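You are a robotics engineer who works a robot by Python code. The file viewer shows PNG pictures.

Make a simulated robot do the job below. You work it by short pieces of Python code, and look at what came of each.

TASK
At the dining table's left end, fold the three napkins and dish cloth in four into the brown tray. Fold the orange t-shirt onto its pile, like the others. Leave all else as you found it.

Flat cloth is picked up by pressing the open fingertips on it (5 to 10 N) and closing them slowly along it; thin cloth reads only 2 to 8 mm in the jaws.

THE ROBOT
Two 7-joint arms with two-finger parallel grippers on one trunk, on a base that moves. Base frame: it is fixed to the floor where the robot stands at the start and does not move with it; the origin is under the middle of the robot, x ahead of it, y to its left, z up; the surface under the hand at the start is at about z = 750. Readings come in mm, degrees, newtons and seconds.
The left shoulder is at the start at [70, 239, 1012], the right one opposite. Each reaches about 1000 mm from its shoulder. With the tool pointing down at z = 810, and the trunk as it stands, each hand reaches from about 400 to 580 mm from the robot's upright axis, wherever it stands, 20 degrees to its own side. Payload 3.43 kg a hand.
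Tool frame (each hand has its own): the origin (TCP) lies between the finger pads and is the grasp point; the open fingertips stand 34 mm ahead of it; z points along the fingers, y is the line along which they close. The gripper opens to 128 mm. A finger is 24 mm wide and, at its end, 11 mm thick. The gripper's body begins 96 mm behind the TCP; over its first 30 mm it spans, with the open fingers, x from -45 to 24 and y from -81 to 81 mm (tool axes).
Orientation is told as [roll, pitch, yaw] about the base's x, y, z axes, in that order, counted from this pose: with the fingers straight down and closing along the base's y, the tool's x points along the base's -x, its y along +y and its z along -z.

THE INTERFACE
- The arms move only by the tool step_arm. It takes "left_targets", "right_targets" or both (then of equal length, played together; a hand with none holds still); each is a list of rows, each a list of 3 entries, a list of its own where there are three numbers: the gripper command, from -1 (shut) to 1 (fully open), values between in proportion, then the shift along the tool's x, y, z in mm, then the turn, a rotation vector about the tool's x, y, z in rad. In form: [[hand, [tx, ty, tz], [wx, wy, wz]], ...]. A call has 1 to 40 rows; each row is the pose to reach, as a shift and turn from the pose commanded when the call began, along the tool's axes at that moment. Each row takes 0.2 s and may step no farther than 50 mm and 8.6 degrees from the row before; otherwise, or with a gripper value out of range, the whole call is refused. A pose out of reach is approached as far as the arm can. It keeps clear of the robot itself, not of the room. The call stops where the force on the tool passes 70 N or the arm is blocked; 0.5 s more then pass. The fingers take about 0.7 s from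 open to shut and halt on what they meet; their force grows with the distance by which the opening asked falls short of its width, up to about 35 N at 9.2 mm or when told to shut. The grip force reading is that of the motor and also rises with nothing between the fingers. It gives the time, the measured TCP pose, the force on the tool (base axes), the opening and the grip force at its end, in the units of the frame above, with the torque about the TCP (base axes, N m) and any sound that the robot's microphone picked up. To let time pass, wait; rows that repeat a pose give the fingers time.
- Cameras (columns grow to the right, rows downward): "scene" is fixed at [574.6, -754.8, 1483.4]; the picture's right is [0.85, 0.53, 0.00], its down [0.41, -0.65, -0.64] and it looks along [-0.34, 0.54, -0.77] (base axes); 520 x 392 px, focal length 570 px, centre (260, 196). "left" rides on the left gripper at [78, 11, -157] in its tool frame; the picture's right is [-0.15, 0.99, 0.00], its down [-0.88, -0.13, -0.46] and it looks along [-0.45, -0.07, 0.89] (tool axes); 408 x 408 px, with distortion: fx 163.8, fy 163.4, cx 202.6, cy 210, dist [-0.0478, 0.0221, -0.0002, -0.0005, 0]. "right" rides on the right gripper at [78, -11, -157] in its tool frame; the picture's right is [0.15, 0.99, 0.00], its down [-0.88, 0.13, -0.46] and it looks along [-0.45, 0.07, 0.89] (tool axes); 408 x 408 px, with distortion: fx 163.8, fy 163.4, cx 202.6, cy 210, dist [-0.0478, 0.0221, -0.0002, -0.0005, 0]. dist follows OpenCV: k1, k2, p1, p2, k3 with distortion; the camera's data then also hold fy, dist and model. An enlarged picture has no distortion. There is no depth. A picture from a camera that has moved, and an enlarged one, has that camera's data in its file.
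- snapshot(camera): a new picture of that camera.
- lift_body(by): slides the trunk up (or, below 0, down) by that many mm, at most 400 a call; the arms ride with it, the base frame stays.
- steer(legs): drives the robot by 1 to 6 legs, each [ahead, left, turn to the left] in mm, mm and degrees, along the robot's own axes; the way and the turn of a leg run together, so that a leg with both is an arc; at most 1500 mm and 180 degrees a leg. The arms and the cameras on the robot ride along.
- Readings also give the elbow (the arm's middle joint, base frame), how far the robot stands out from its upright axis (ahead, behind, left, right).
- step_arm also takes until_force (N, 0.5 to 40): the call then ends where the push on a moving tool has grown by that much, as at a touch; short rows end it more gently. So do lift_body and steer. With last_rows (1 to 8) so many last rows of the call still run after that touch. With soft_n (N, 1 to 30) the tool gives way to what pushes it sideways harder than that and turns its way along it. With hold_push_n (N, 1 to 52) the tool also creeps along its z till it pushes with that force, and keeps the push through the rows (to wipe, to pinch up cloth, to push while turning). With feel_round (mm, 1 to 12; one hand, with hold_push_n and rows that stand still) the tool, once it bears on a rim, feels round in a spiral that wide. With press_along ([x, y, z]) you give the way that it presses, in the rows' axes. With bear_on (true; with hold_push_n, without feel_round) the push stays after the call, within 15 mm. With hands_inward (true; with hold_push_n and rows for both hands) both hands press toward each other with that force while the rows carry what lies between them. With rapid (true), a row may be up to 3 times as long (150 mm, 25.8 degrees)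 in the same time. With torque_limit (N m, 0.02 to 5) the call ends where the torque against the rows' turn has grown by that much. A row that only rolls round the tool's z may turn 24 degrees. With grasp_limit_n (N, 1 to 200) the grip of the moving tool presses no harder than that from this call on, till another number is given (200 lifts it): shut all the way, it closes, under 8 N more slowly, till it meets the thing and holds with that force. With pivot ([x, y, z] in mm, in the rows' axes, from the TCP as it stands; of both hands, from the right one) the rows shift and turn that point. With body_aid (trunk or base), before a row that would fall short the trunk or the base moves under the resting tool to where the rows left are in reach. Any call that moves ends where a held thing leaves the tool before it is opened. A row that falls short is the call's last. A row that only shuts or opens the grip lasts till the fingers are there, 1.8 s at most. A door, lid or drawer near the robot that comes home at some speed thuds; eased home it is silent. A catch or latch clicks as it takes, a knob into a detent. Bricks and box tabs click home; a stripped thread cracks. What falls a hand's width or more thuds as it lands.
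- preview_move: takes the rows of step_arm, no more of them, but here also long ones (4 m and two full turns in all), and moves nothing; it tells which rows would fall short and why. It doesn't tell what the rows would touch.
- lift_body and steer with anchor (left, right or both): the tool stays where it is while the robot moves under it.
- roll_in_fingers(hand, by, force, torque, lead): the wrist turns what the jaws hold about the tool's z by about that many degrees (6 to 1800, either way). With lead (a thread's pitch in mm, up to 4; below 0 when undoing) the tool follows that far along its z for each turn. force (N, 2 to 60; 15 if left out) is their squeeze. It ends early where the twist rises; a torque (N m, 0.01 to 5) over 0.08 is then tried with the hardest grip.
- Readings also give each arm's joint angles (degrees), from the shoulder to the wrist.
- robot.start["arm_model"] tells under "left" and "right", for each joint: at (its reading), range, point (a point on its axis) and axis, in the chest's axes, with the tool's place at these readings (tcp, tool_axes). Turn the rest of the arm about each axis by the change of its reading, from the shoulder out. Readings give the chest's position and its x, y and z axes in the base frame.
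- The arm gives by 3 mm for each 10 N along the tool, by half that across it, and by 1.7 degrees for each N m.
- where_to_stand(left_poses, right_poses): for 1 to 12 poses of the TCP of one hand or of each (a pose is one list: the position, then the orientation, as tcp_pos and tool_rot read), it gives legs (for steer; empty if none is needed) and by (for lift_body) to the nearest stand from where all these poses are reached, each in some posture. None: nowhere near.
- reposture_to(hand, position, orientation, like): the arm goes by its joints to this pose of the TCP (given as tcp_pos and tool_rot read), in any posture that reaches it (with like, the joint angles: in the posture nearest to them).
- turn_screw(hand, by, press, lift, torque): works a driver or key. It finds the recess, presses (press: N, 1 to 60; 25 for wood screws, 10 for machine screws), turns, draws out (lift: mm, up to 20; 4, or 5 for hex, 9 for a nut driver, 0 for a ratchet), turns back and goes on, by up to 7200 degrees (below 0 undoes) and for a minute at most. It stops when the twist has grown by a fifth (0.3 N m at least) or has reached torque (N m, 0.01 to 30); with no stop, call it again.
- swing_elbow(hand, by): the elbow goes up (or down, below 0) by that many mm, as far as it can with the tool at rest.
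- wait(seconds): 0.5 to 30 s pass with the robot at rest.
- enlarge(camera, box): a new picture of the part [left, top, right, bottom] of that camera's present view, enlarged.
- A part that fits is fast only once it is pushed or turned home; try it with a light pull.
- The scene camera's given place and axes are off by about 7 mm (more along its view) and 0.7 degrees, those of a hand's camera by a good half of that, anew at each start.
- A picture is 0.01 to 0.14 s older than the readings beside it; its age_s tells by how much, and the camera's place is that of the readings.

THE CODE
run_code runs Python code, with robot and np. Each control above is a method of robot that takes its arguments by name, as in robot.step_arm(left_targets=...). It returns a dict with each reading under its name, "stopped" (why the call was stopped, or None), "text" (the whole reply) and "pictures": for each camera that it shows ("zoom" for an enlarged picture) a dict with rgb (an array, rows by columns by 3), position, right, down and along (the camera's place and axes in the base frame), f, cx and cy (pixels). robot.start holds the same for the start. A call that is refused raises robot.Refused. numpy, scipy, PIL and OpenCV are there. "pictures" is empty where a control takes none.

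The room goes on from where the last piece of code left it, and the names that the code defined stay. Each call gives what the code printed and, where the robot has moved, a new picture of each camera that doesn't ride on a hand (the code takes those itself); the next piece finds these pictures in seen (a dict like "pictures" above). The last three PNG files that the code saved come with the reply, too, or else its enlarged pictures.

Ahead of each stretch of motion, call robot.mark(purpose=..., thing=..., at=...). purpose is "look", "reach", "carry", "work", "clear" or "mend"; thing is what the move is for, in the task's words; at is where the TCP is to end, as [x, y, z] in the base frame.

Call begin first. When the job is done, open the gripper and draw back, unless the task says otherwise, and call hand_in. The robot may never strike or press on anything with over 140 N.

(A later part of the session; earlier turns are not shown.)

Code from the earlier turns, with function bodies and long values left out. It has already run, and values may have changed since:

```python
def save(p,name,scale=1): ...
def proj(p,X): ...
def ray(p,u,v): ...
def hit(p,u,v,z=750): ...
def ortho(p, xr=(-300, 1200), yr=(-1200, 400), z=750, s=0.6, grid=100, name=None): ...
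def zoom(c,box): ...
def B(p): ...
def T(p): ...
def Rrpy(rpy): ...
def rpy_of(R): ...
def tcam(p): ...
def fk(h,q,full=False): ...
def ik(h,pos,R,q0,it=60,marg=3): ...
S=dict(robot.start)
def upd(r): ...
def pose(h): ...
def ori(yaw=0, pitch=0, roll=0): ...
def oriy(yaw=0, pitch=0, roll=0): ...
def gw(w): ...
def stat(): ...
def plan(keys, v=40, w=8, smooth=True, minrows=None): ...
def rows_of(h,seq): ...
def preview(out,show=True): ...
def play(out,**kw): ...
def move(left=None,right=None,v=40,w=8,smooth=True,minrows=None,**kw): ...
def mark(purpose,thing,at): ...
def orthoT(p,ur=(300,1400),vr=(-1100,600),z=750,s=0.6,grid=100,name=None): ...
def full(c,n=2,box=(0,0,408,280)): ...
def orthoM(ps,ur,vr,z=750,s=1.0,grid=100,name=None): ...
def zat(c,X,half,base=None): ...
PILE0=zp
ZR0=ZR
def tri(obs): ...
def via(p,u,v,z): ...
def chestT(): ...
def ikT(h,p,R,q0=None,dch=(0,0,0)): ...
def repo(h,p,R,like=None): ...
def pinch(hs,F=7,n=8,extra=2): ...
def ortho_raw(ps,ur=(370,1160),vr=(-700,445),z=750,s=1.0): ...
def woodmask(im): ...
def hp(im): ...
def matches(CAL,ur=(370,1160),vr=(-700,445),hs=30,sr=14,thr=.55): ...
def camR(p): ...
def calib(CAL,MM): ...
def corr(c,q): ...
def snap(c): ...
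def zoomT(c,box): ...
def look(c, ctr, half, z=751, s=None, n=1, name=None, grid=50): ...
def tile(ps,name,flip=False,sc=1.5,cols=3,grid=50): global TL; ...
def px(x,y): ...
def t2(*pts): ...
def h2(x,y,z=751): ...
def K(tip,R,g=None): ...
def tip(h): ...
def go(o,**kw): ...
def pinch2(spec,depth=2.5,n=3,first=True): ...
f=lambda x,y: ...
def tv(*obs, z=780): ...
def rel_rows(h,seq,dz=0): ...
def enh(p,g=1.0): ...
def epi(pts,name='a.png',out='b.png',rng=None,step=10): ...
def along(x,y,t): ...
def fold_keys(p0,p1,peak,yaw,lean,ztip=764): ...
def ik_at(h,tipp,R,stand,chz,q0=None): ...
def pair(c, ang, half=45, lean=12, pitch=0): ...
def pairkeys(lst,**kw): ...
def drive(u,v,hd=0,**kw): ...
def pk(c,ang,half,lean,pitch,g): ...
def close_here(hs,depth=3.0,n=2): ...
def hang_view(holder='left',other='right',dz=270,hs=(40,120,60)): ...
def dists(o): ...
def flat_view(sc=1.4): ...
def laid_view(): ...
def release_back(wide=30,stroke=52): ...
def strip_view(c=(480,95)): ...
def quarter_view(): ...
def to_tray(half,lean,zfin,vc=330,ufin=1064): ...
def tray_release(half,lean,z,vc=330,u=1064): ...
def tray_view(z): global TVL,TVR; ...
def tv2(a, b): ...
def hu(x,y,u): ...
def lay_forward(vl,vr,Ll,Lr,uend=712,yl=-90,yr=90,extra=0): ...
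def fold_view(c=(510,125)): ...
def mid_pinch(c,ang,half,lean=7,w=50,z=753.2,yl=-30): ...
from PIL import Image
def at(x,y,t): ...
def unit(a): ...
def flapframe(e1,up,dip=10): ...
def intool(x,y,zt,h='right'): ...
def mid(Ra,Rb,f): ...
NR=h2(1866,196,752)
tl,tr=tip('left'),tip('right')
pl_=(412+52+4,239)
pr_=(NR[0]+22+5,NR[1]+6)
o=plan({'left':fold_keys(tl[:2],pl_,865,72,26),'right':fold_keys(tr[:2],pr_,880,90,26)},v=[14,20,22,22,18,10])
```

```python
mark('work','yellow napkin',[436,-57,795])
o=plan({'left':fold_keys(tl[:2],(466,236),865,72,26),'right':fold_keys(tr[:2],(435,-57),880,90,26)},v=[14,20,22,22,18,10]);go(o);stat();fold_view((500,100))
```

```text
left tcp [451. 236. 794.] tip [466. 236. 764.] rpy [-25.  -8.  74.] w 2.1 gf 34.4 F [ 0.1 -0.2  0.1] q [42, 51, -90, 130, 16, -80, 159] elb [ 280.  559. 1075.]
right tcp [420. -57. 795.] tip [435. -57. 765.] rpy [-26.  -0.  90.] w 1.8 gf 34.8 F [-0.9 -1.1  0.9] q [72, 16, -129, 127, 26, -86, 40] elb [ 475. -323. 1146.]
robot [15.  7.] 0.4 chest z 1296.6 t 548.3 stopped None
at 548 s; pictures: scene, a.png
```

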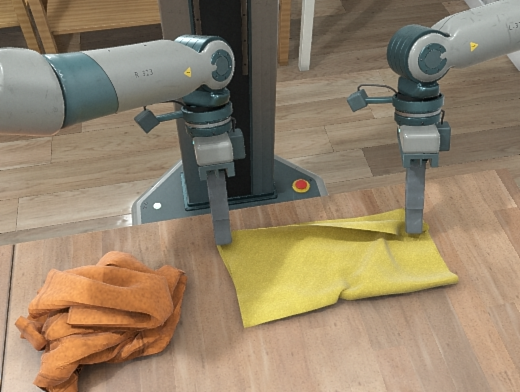

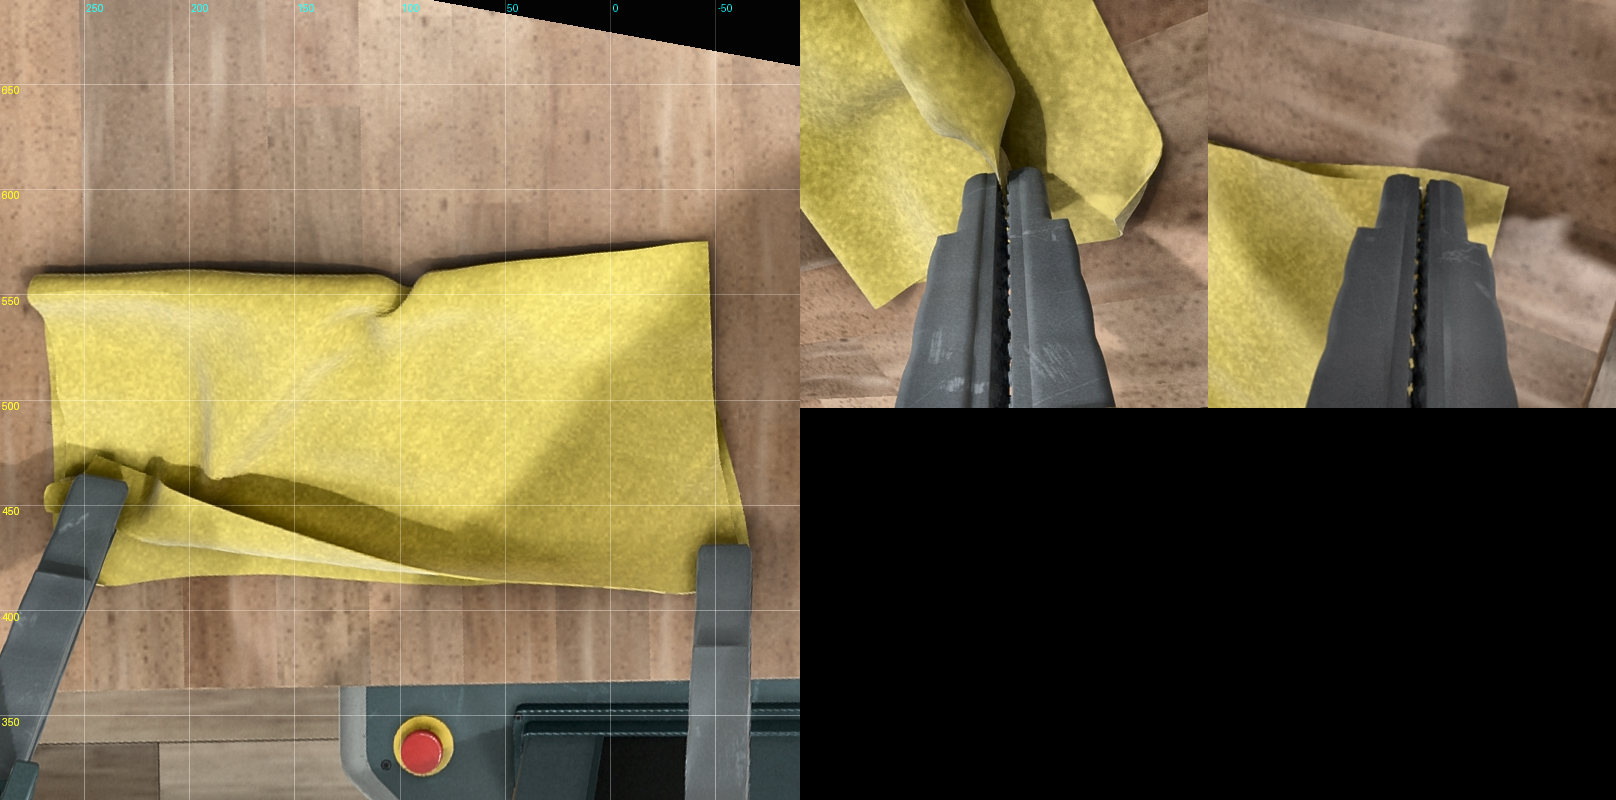

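```python
mark('clear','yellow napkin',[420,240,790])
tl,tr=tip('left'),tip('right')
go(plan({'left':[K([tl[0],tl[1],764],ori(74,20),gw(34))],'right':[K([tr[0],tr[1],763],ori(90,22),gw(30))]},v=10,minrows=[2]));stat()
tile([enh(zat('left',tip('left'),55)),enh(zat('scene',tip('left')+[0,-30,0],50)),enh(zat('right',tip('right'),55))],'a.png',sc=1.4)
```

```text
left tcp [454. 236. 796.] tip [466. 236. 764.] rpy [-19.  -5.  75.] w 34.2 gf 0.1 F [0.2 0.2 0.1] q [44, 50, -87, 129, 26, -80, 158] elb [ 291.  558. 1083.]
right tcp [422. -56. 795.] tip [435. -56. 763.] rpy [-22.   0.  90.] w 29.7 gf 0.1 F [-1.1 -2.1  0. ] q [73, 17, -127, 126, 31, -82, 38] elb [ 477. -328. 1155.]
robot [15.  7.] 0.4 chest z 1296.6 t 549.3 stopped None
at 549 s; pictures: scene, a.png
```

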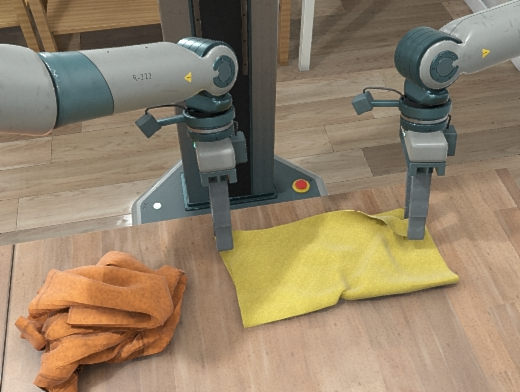

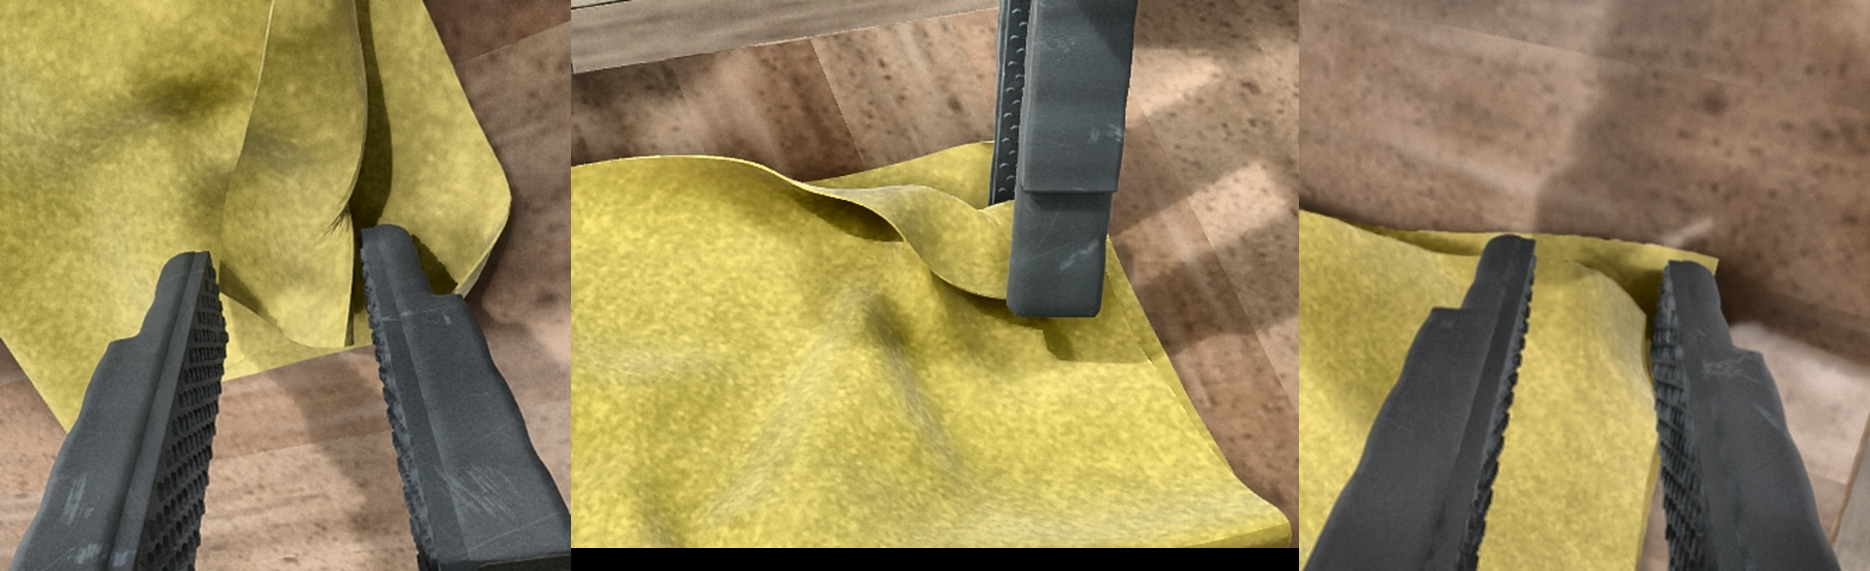

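```python
mark('work','yellow napkin',[392,242,789])
ks={'left':[K([467,239,756],ori(76,0),gw(36)),K([430,241,754.8],ori(76,-1),gw(36)),K([392,243,755],ori(76,-1),gw(36)),K([400,245,835],ori(60,0),gw(50))],
    'right':[K([428,-57,758],ori(90,10),gw(34)),K([405,-59,756],ori(90,2),gw(34)),K([383,-61,756],ori(90,0),gw(34)),K([398,-63,835],ori(95,0),gw(50))]}
go(plan(ks,v=[10,12,12,30]));stat();strip_view((490,100))
```

```text
left tcp [400. 246. 869.] tip [400. 246. 835.] rpy [ 0.  0. 60.] w 50.1 gf 0.1 F [ 0.3  0.6 -0.7] q [56, 53, -86, 134, 59, -88, 141] elb [ 318.  571. 1138.]
right tcp [398. -64. 869.] tip [398. -64. 835.] rpy [-0. -0. 95.] w 50.1 gf 0.1 F [-0.8 -0.2 -0.6] q [86, 21, -122, 129, 64, -68, 19] elb [ 491. -356. 1248.]
robot [15.  7.] 0.4 chest z 1296.7 t 552.8 stopped None
at 553 s; pictures: scene, a.png
```

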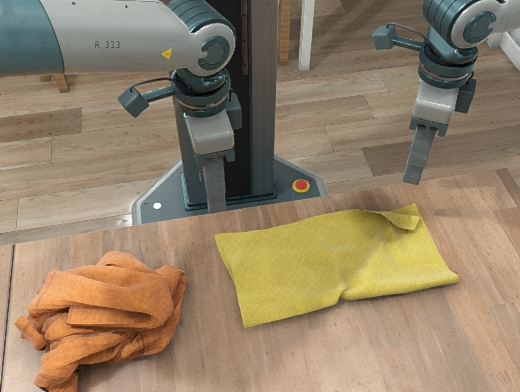

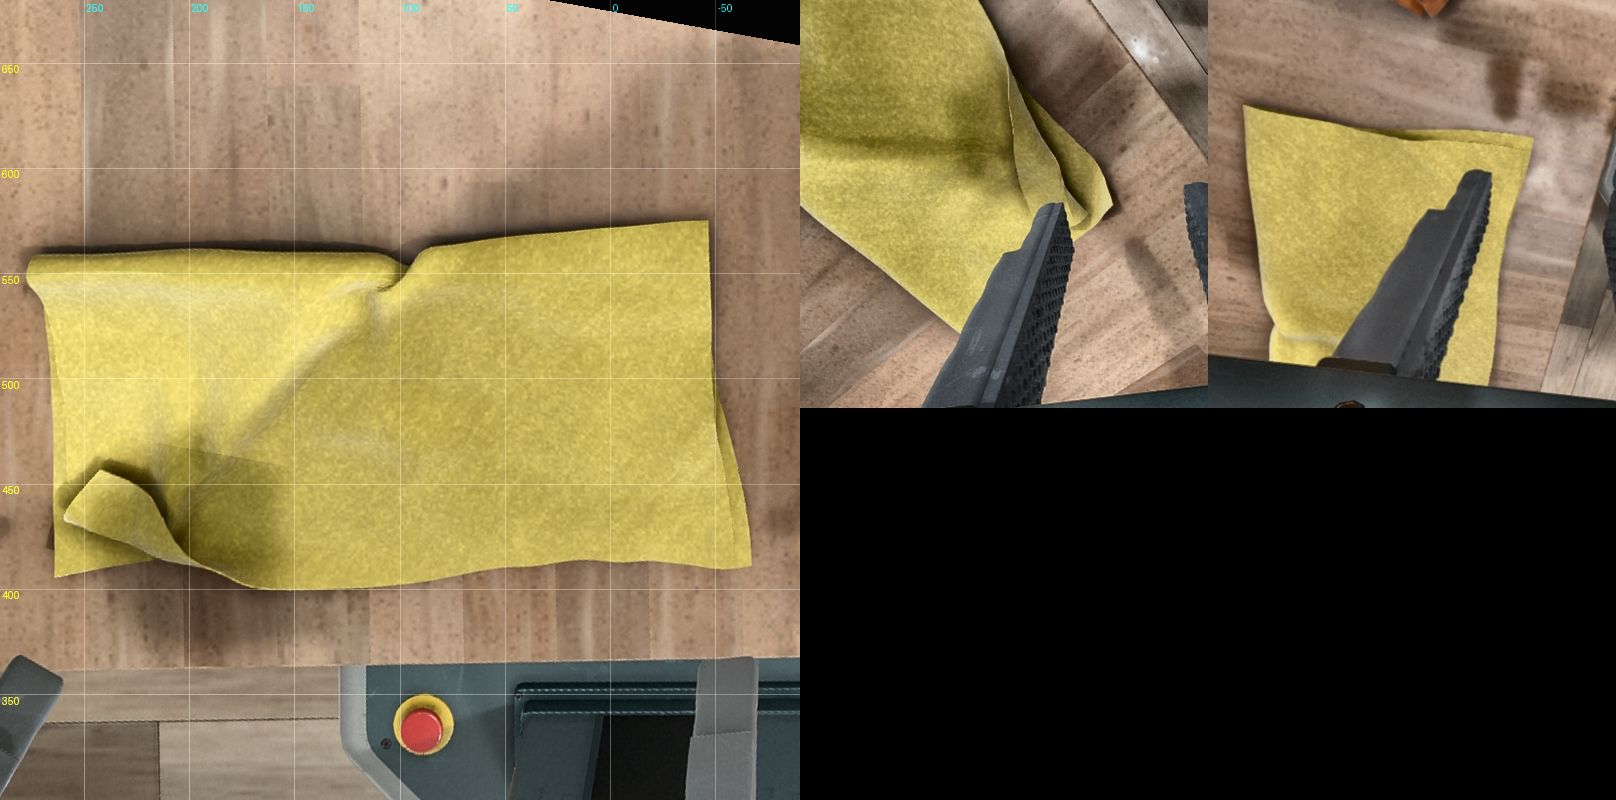

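```python
tile([enh(zat('left',[440,235,760],26)),enh(zat('scene',[440,235,760],32)),enh(zat('right',[440,235,760],22))],'a.png',sc=1.4)
```

```text
at 553 s; pictures: a.png
```

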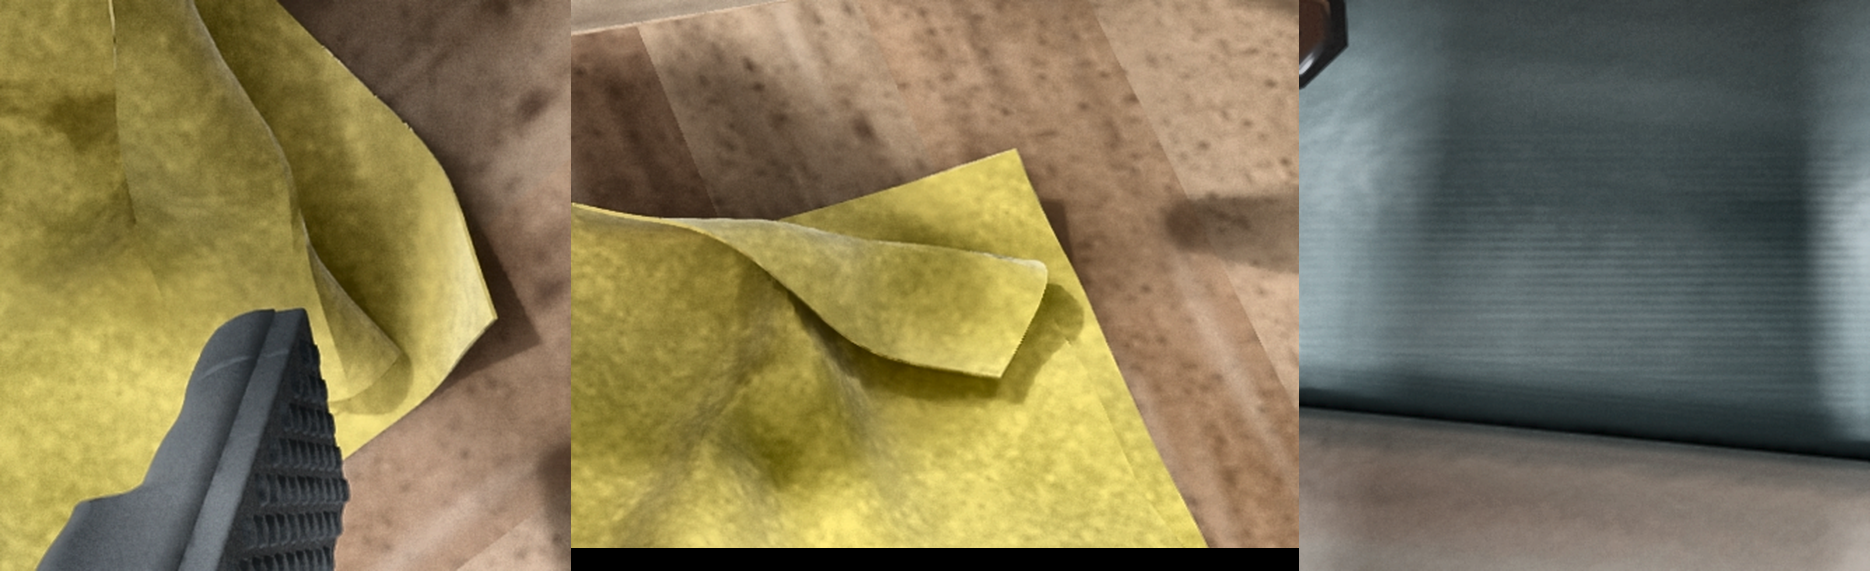

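```python
print(t2((398,358),(1046,266)),t2((495,319),(1016,150)))
epi([(1000,377),(870,352),(780,282),(930,250)],rng=(900,990),step=5)
Image.open('b.png').crop((0,0,1299,571)).resize((1818,800)).save('b.png')
```

```text
(array([436.3, 256.4, 754.4]), [1.8, 1.8]) (array([416.7, 256.6, 765.1]), [0.6, 0.6])
at 553 s; pictures: b.png
```

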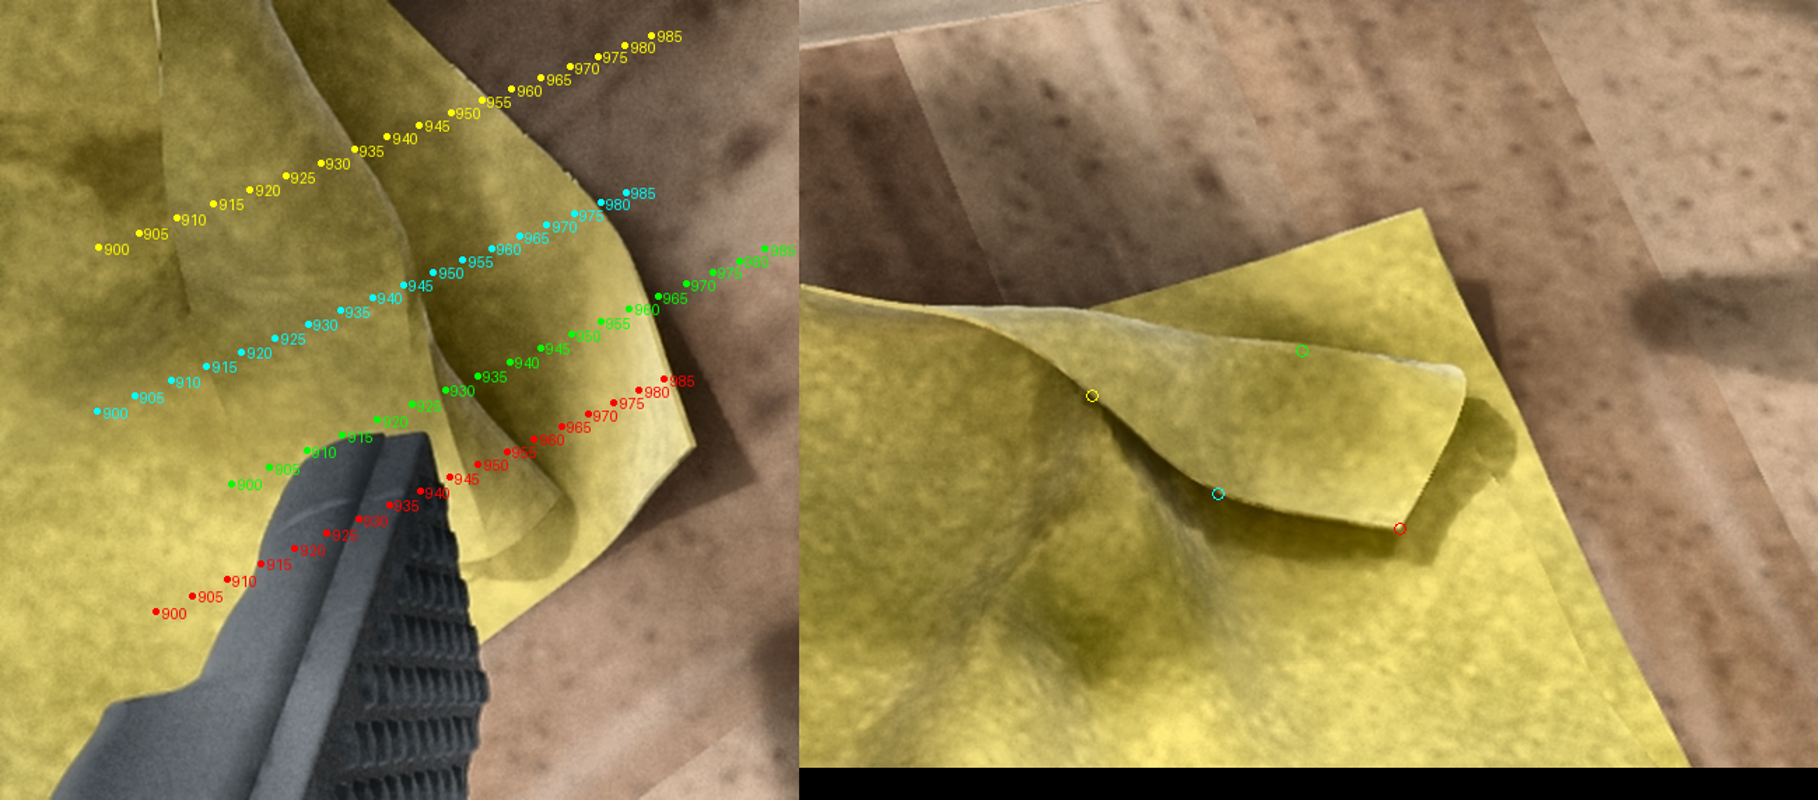

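```python
print(at(780,282,908),at(870,352,917),at(1000,377,920),at(1000,377,930),at(930,250,930))
```

```text
[442.5 201.8 770.7] [452.5 217.7 758.9] [461.7 239.3 758.4] [456.6 242.8 750.6] [434.3 234.9 762.2]
at 553 s; pictures: none, as the robot has not moved
```

```python
mark('mend','yellow napkin',[380,272,788])
def far(u,v,z,yaw,w=50,pitch=0):
    off=(w/2+5.5)*np.array([np.sin(np.radians(yaw)),-np.cos(np.radians(yaw))])
    return K([u-off[0],v-off[1],z+(w/2)*np.sin(np.radians(-pitch))*np.sin(np.radians(yaw))],ori(yaw,pitch),gw(w))
ks=[far(452,180,785,60,pitch=-3),far(451,178,755,60,pitch=-3),far(449,205,754.3,60,pitch=-3),far(437,232,754,60,pitch=-3),far(420,248,753.6,60,pitch=-3),far(406,256,753,60,pitch=-3)]
go(plan({'left':ks},v=[30,12,10,10,10,8]));stat()
tile([enh(zat('left',[425,245,760],36)),enh(zat('scene',[440,225,760],45))],'a.png',sc=1.6)
```

```text
left tcp [382. 271. 788.] tip [381. 271. 754.] rpy [ 2.  2. 60.] w 50.1 gf 0.2 F [ 0.4 -0.3 -0.2] q [48, 54, -90, 126, 53, -79, 136] elb [ 288.  580. 1115.]
right tcp [398. -64. 869.] tip [398. -64. 835.] rpy [-0. -0. 95.] w 50.1 gf 0.0 F [-1.3 -0.3  0. ] q [86, 21, -122, 128, 64, -68, 19] elb [ 491. -356. 1248.]
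robot [15.  7.] 0.4 chest z 1296.7 t 556.8 stopped None
at 557 s; pictures: scene, a.png
```

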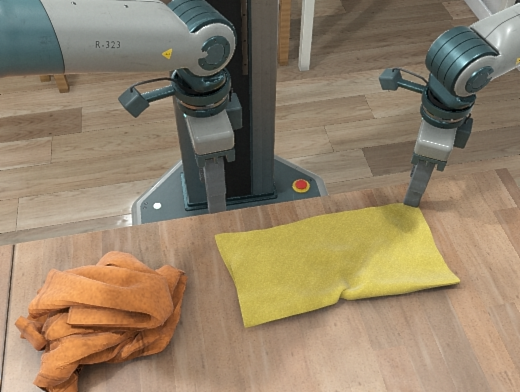

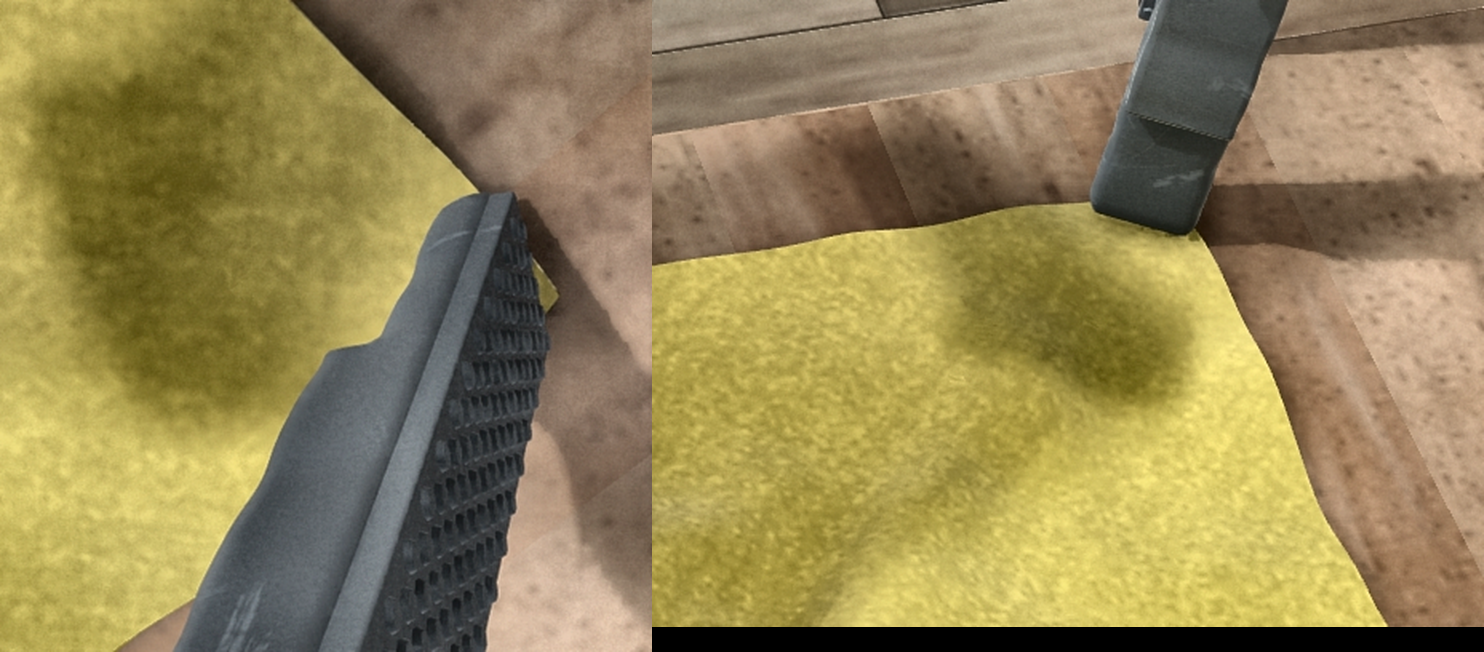

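```python
mark('reach','yellow napkin',[415,235,859])
go(plan({'left':[far(402,258,775,58),K([412,240,830],ori(25),gw(54))]},v=[12,30]));stat();strip_view((490,100))
```

```text
left tcp [411. 240. 864.] tip [411. 240. 830.] rpy [-0.  0. 25.] w 53.1 gf 0.1 F [ 0.1  0.  -0.8] q [60, 52, -92, 132, 60, -84, 107] elb [ 335.  566. 1152.]
right tcp [398. -64. 869.] tip [398. -64. 835.] rpy [-0. -0. 95.] w 50.1 gf 0.0 F [-1.2 -0.3 -0.2] q [86, 21, -122, 129, 64, -68, 19] elb [ 491. -356. 1248.]
robot [15.  7.] 0.5 chest z 1295.8 t 558.7 stopped None
at 559 s; pictures: scene, a.png
```

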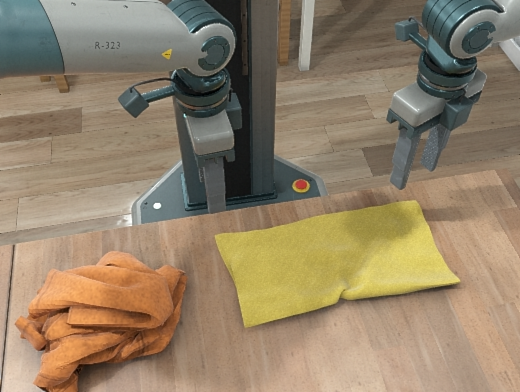

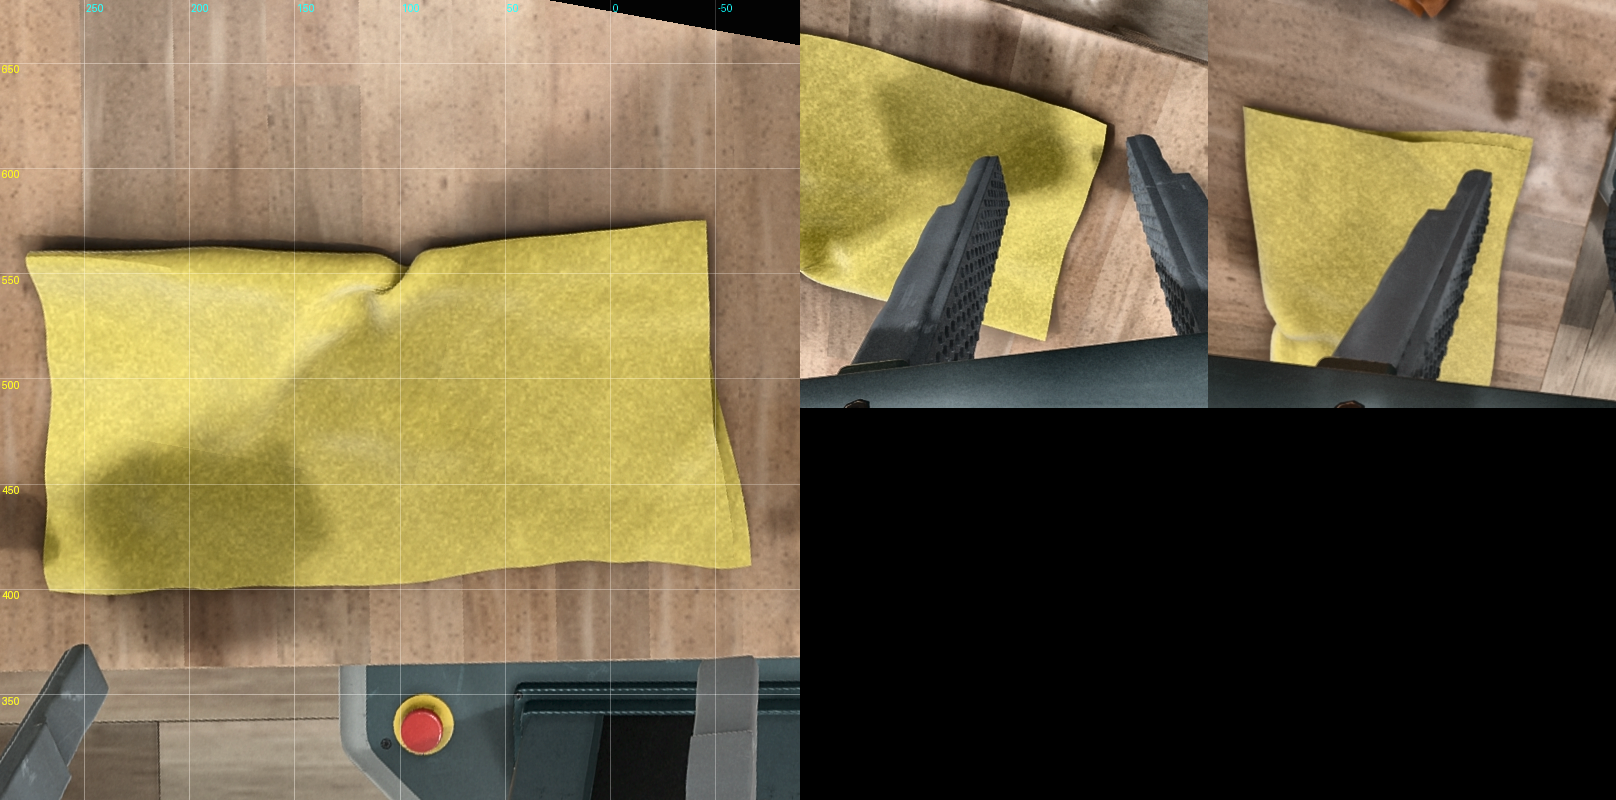

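```python
mark('reach','yellow napkin',[430,103,786])
mid_pinch((489,108),4.5,59,w=54,yl=12)
```

```text
left tcp [426. 102. 787.] tip [431. 102. 753.] rpy [-0. -7.  5.] w 3.3 gf 4.5 F [ 0.5 -0.5  7.3] q [57, 30, -100, 121, 44, -85, 102] elb [ 404.  433. 1079.]
right tcp [552. 113. 786.] tip [548. 113. 752.] rpy [   0.   -7. -176.] w 3.6 gf 9.6 F [-1.2 -0.1  3.5] q [77, -4, -118, 72, 92, -63, -107] elb [ 495. -169. 1189.]
robot [15.  7.] 0.4 chest z 1296.9 t 578.7 stopped None
at 579 s; pictures: scene, a.png
```

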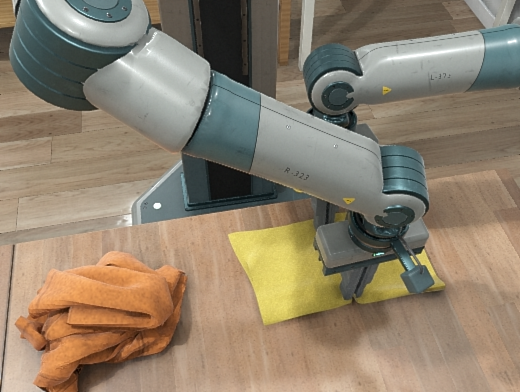

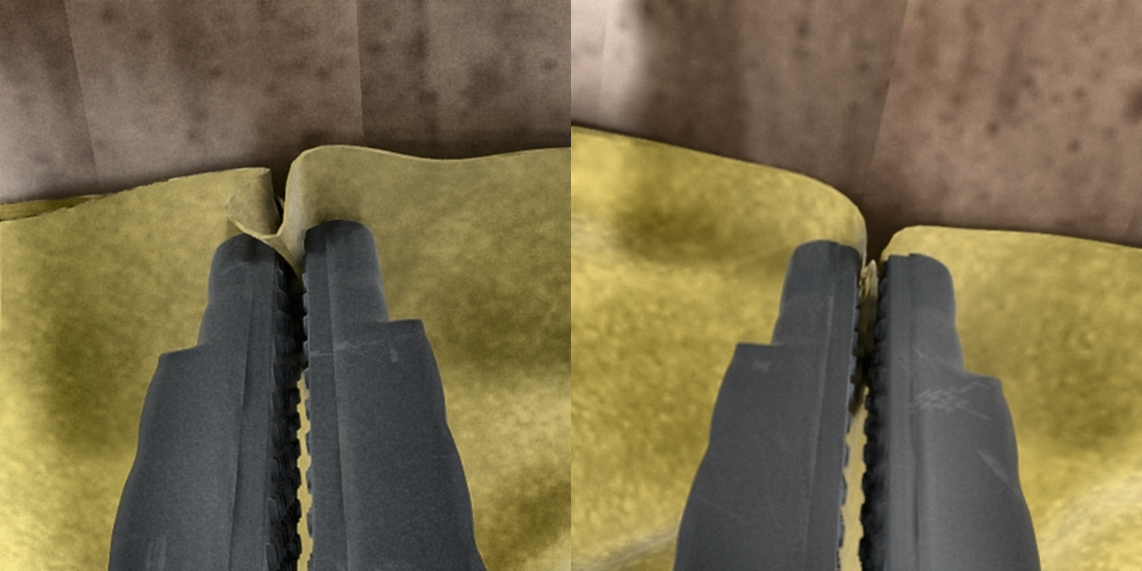

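```python
mark('work','yellow napkin',[560,101,1084])
go(plan(pairkeys([([489,108,778],4.5),([497,107,865],4.5),([516,105,940],-10),([540,103,1000],-50),([560,101,1050],-90)],half=59,lean=7),v=[12,22,22,22,22],w=7));stat()
quarter_view()
```

```text
left tcp [ 561.  164. 1081.] tip [ 561.  160. 1047.] rpy [ -0.  -7. -90.] w 3.3 gf 3.8 F [ 0.1  0.3 -0.4] q [88, 41, -84, 114, 93, -88, -17] elb [ 429.  503. 1288.]
right tcp [ 562.   39. 1082.] tip [ 561.   43. 1049.] rpy [ 0. -7. 90.] w 3.6 gf 9.9 F [-0.9  0.  -0.8] q [111, 13, -114, 103, 108, -61, -8] elb [ 484. -300. 1437.]
robot [15.  7.] 0.4 chest z 1296.0 t 583.9 stopped None
at 584 s; pictures: scene, a.png
```

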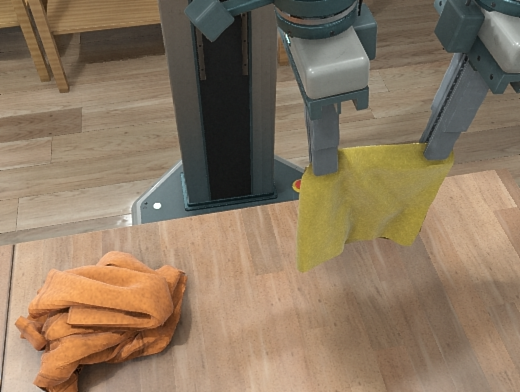

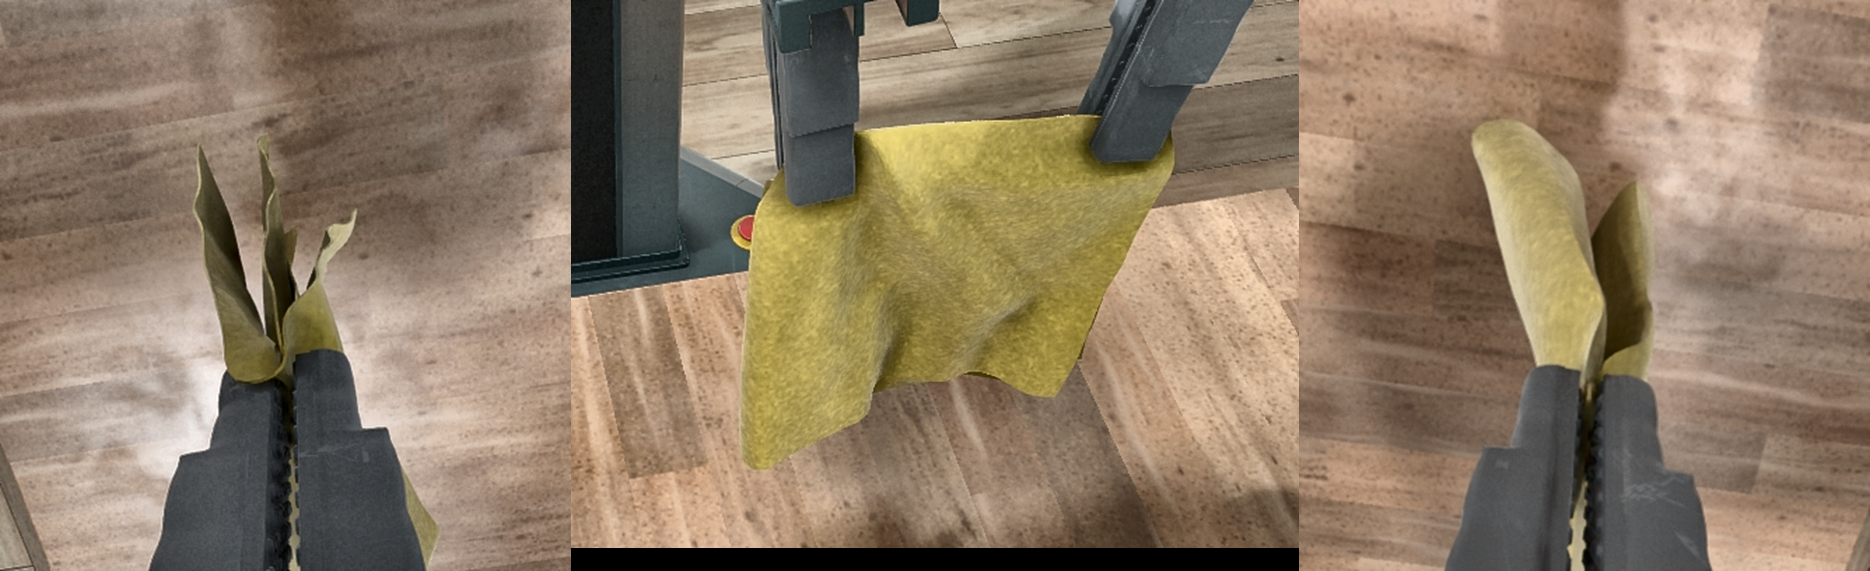

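```python
mark('carry','yellow napkin',[1062,328,830])
to_tray(59,7,797,vc=326,ufin=1064)
```

```text
left tcp [ 820.  399. 1005.] tip [820. 395. 971.] rpy [  0.  -7. -90.] w 3.3 gf 4.5 F [ 0.5 -1.   0.1] q [91, 52, -82, 110, 98, -94, -45] elb [ 555.  632. 1189.]
right tcp [ 821.  272. 1005.] tip [821. 276. 971.] rpy [ 0. -7. 90.] w 3.6 gf 9.3 F [-1.1  0.3 -0.2] q [115, -1, -111, 94, 114, -62, 10] elb [ 844.  -79. 1348.]
robot [344.   6.] 14.6 chest z 1177.5 t 592.1 stopped None
left tcp [1063.  389.  830.] tip [1064.  385.  796.] rpy [  3.  -7. -90.] w 3.3 gf 4.6 F [-0.   0.3  0.2] q [79, 21, -86, 51, 88, -80, -75] elb [ 715.  474. 1107.]
right tcp [1063.  263.  830.] tip [1064.  267.  797.] rpy [-3. -7. 91.] w 3.6 gf 9.7 F [-0.5 -0.9 -0.2] q [90, -6, -116, 45, 110, -64, -29] elb [ 865.  -36. 1165.]
robot [344.   6.] 14.6 chest z 1179.6 t 598.3 stopped None
at 598 s; pictures: scene, a.png
```

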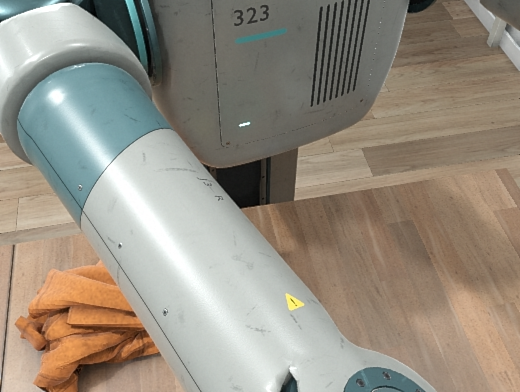

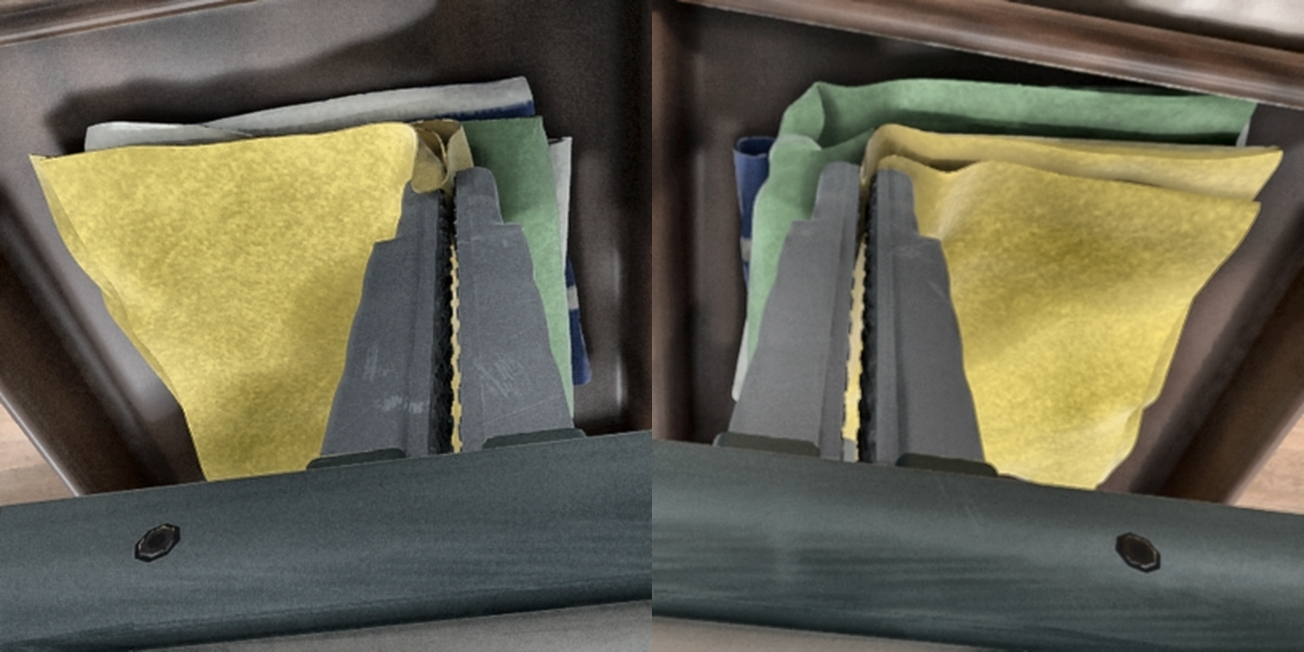

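```python
stat()
assert abs(tip('left')[0]-1064)<4 and S['left_width']<6
mark('clear','yellow napkin',[1010,326,929])
tray_release(59,7,793,vc=326)
tray_view(790)
```

```text
left tcp [1063.  389.  830.] tip [1064.  385.  796.] rpy [  3.  -7. -90.] w 3.3 gf 4.6 F [-0.   0.3  0.2] q [79, 21, -86, 51, 88, -80, -75] elb [ 715.  474. 1107.]
right tcp [1063.  263.  830.] tip [1064.  267.  797.] rpy [-3. -7. 91.] w 3.6 gf 9.7 F [-0.5 -0.9 -0.2] q [90, -6, -116, 45, 110, -64, -29] elb [ 865.  -36. 1165.]
robot [344.   6.] 14.6 chest z 1179.6 t 598.3 stopped None
left tcp [1011.  419.  928.] tip [1011.  411.  895.] rpy [  0. -14. -90.] w 120.6 gf 0.2 F [ 0.8  0.9 -0.2] q [84, 32, -81, 63, 96, -89, -73] elb [ 673.  538. 1146.]
right tcp [1010.  232.  928.] tip [1010.  240.  895.] rpy [ -0. -14.  90.] w 119.7 gf 0.0 F [-0.7 -1.2 -0.4] q [101, 8, -113, 73, 111, -60, -16] elb [ 889. -135. 1247.]
robot [344.   6.] 14.6 chest z 1176.4 t 601.4 stopped None
at 601 s; pictures: scene, a.png
```

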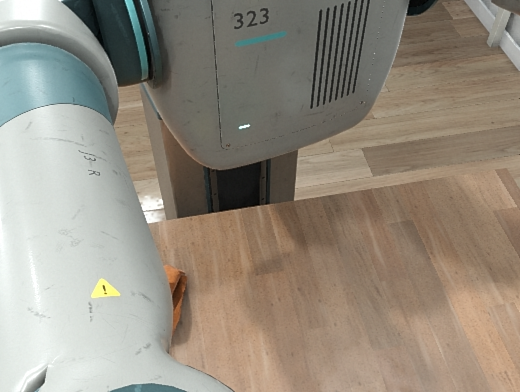

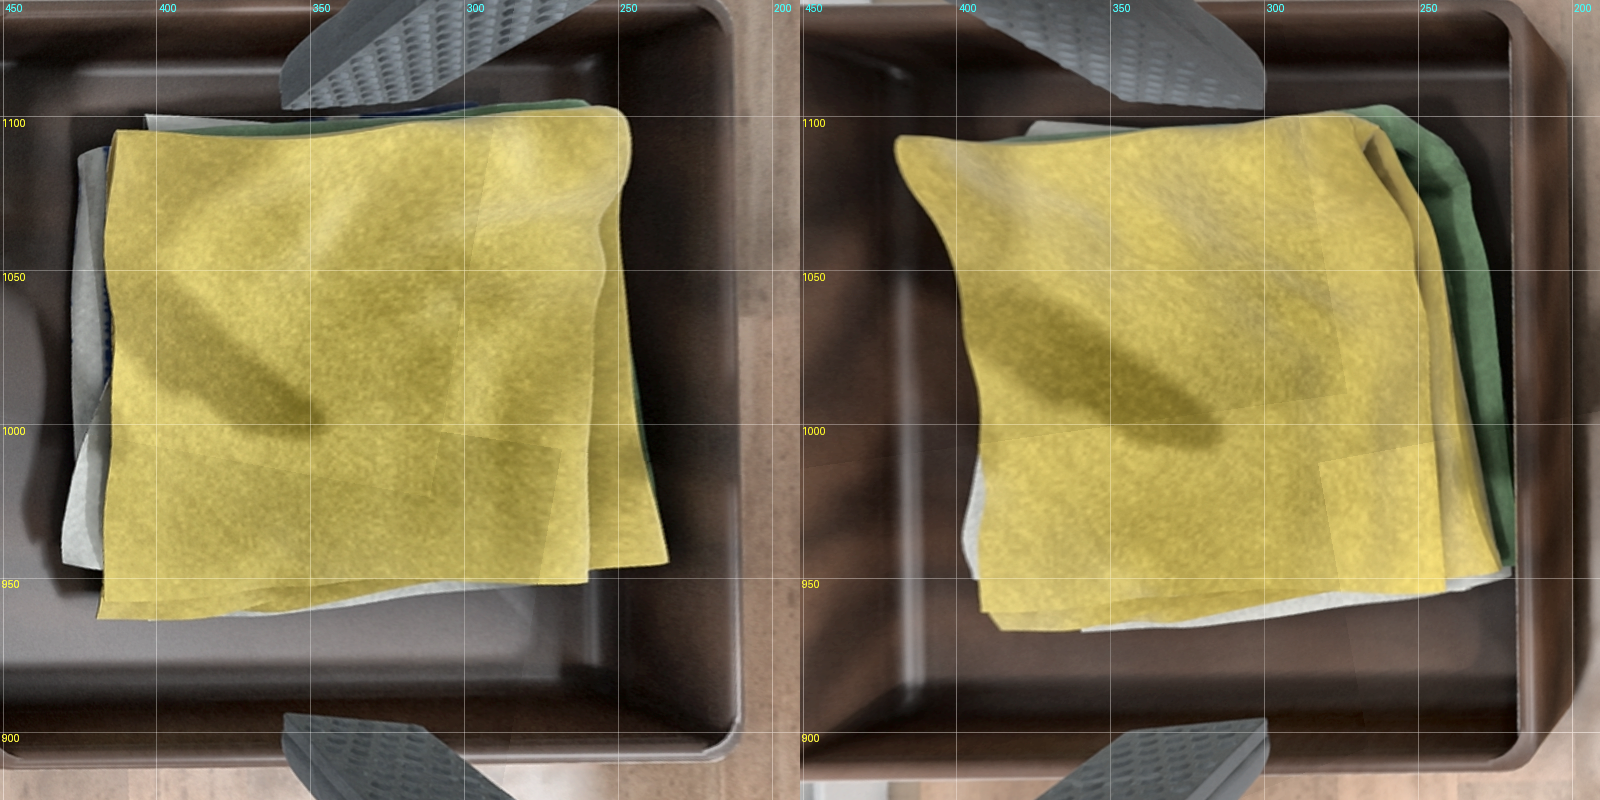

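```python
print(type(PILE0),type(ZR0))
def desc(x):
    if isinstance(x,dict): return (x['rgb'].shape,np.round(x['position']),round(x['f']))
    return [desc(y) for y in x] if isinstance(x,(list,tuple)) else x
print(desc(PILE0));print(desc(ZR0))
L=[]
for x in (PILE0,ZR0):
    L+= list(x) if isinstance(x,(list,tuple)) else [x]
tile([enh(p) for p in L[:4]],'a.png',sc=min(2,1850/(408*len(L[:4]))-.01))
tile([enh(snap('left')),enh(snap('right'))],'b.png',sc=2)
```

```text
<class 'dict'> <class 'list'>
((408, 408, 3), array([ 392., -270., 1212.]), 524)
[((408, 408, 3), array([ 392., -270., 1212.]), 164), ((408, 408, 3), array([ 392., -270., 1212.]), 484), ((408, 408, 3), array([ 392., -270., 1212.]), 479), ((408, 408, 3), array([ 392., -270., 1212.]), 484), ((408, 408, 3), array([ 392., -270., 1212.]), 478), ((408, 408, 3), array([ 392., -270., 1212.]), 478), ((408, 408, 3), array([ 392., -270., 1212.]), 478), ((408, 408, 3), array([ 392., -270., 1212.]), 478), ((408, 408, 3), array([ 392., -270., 1212.]), 483), ((408, 408, 3), array([ 392., -270., 1212.]), 477)]
at 601 s; pictures: a.png, b.png
```

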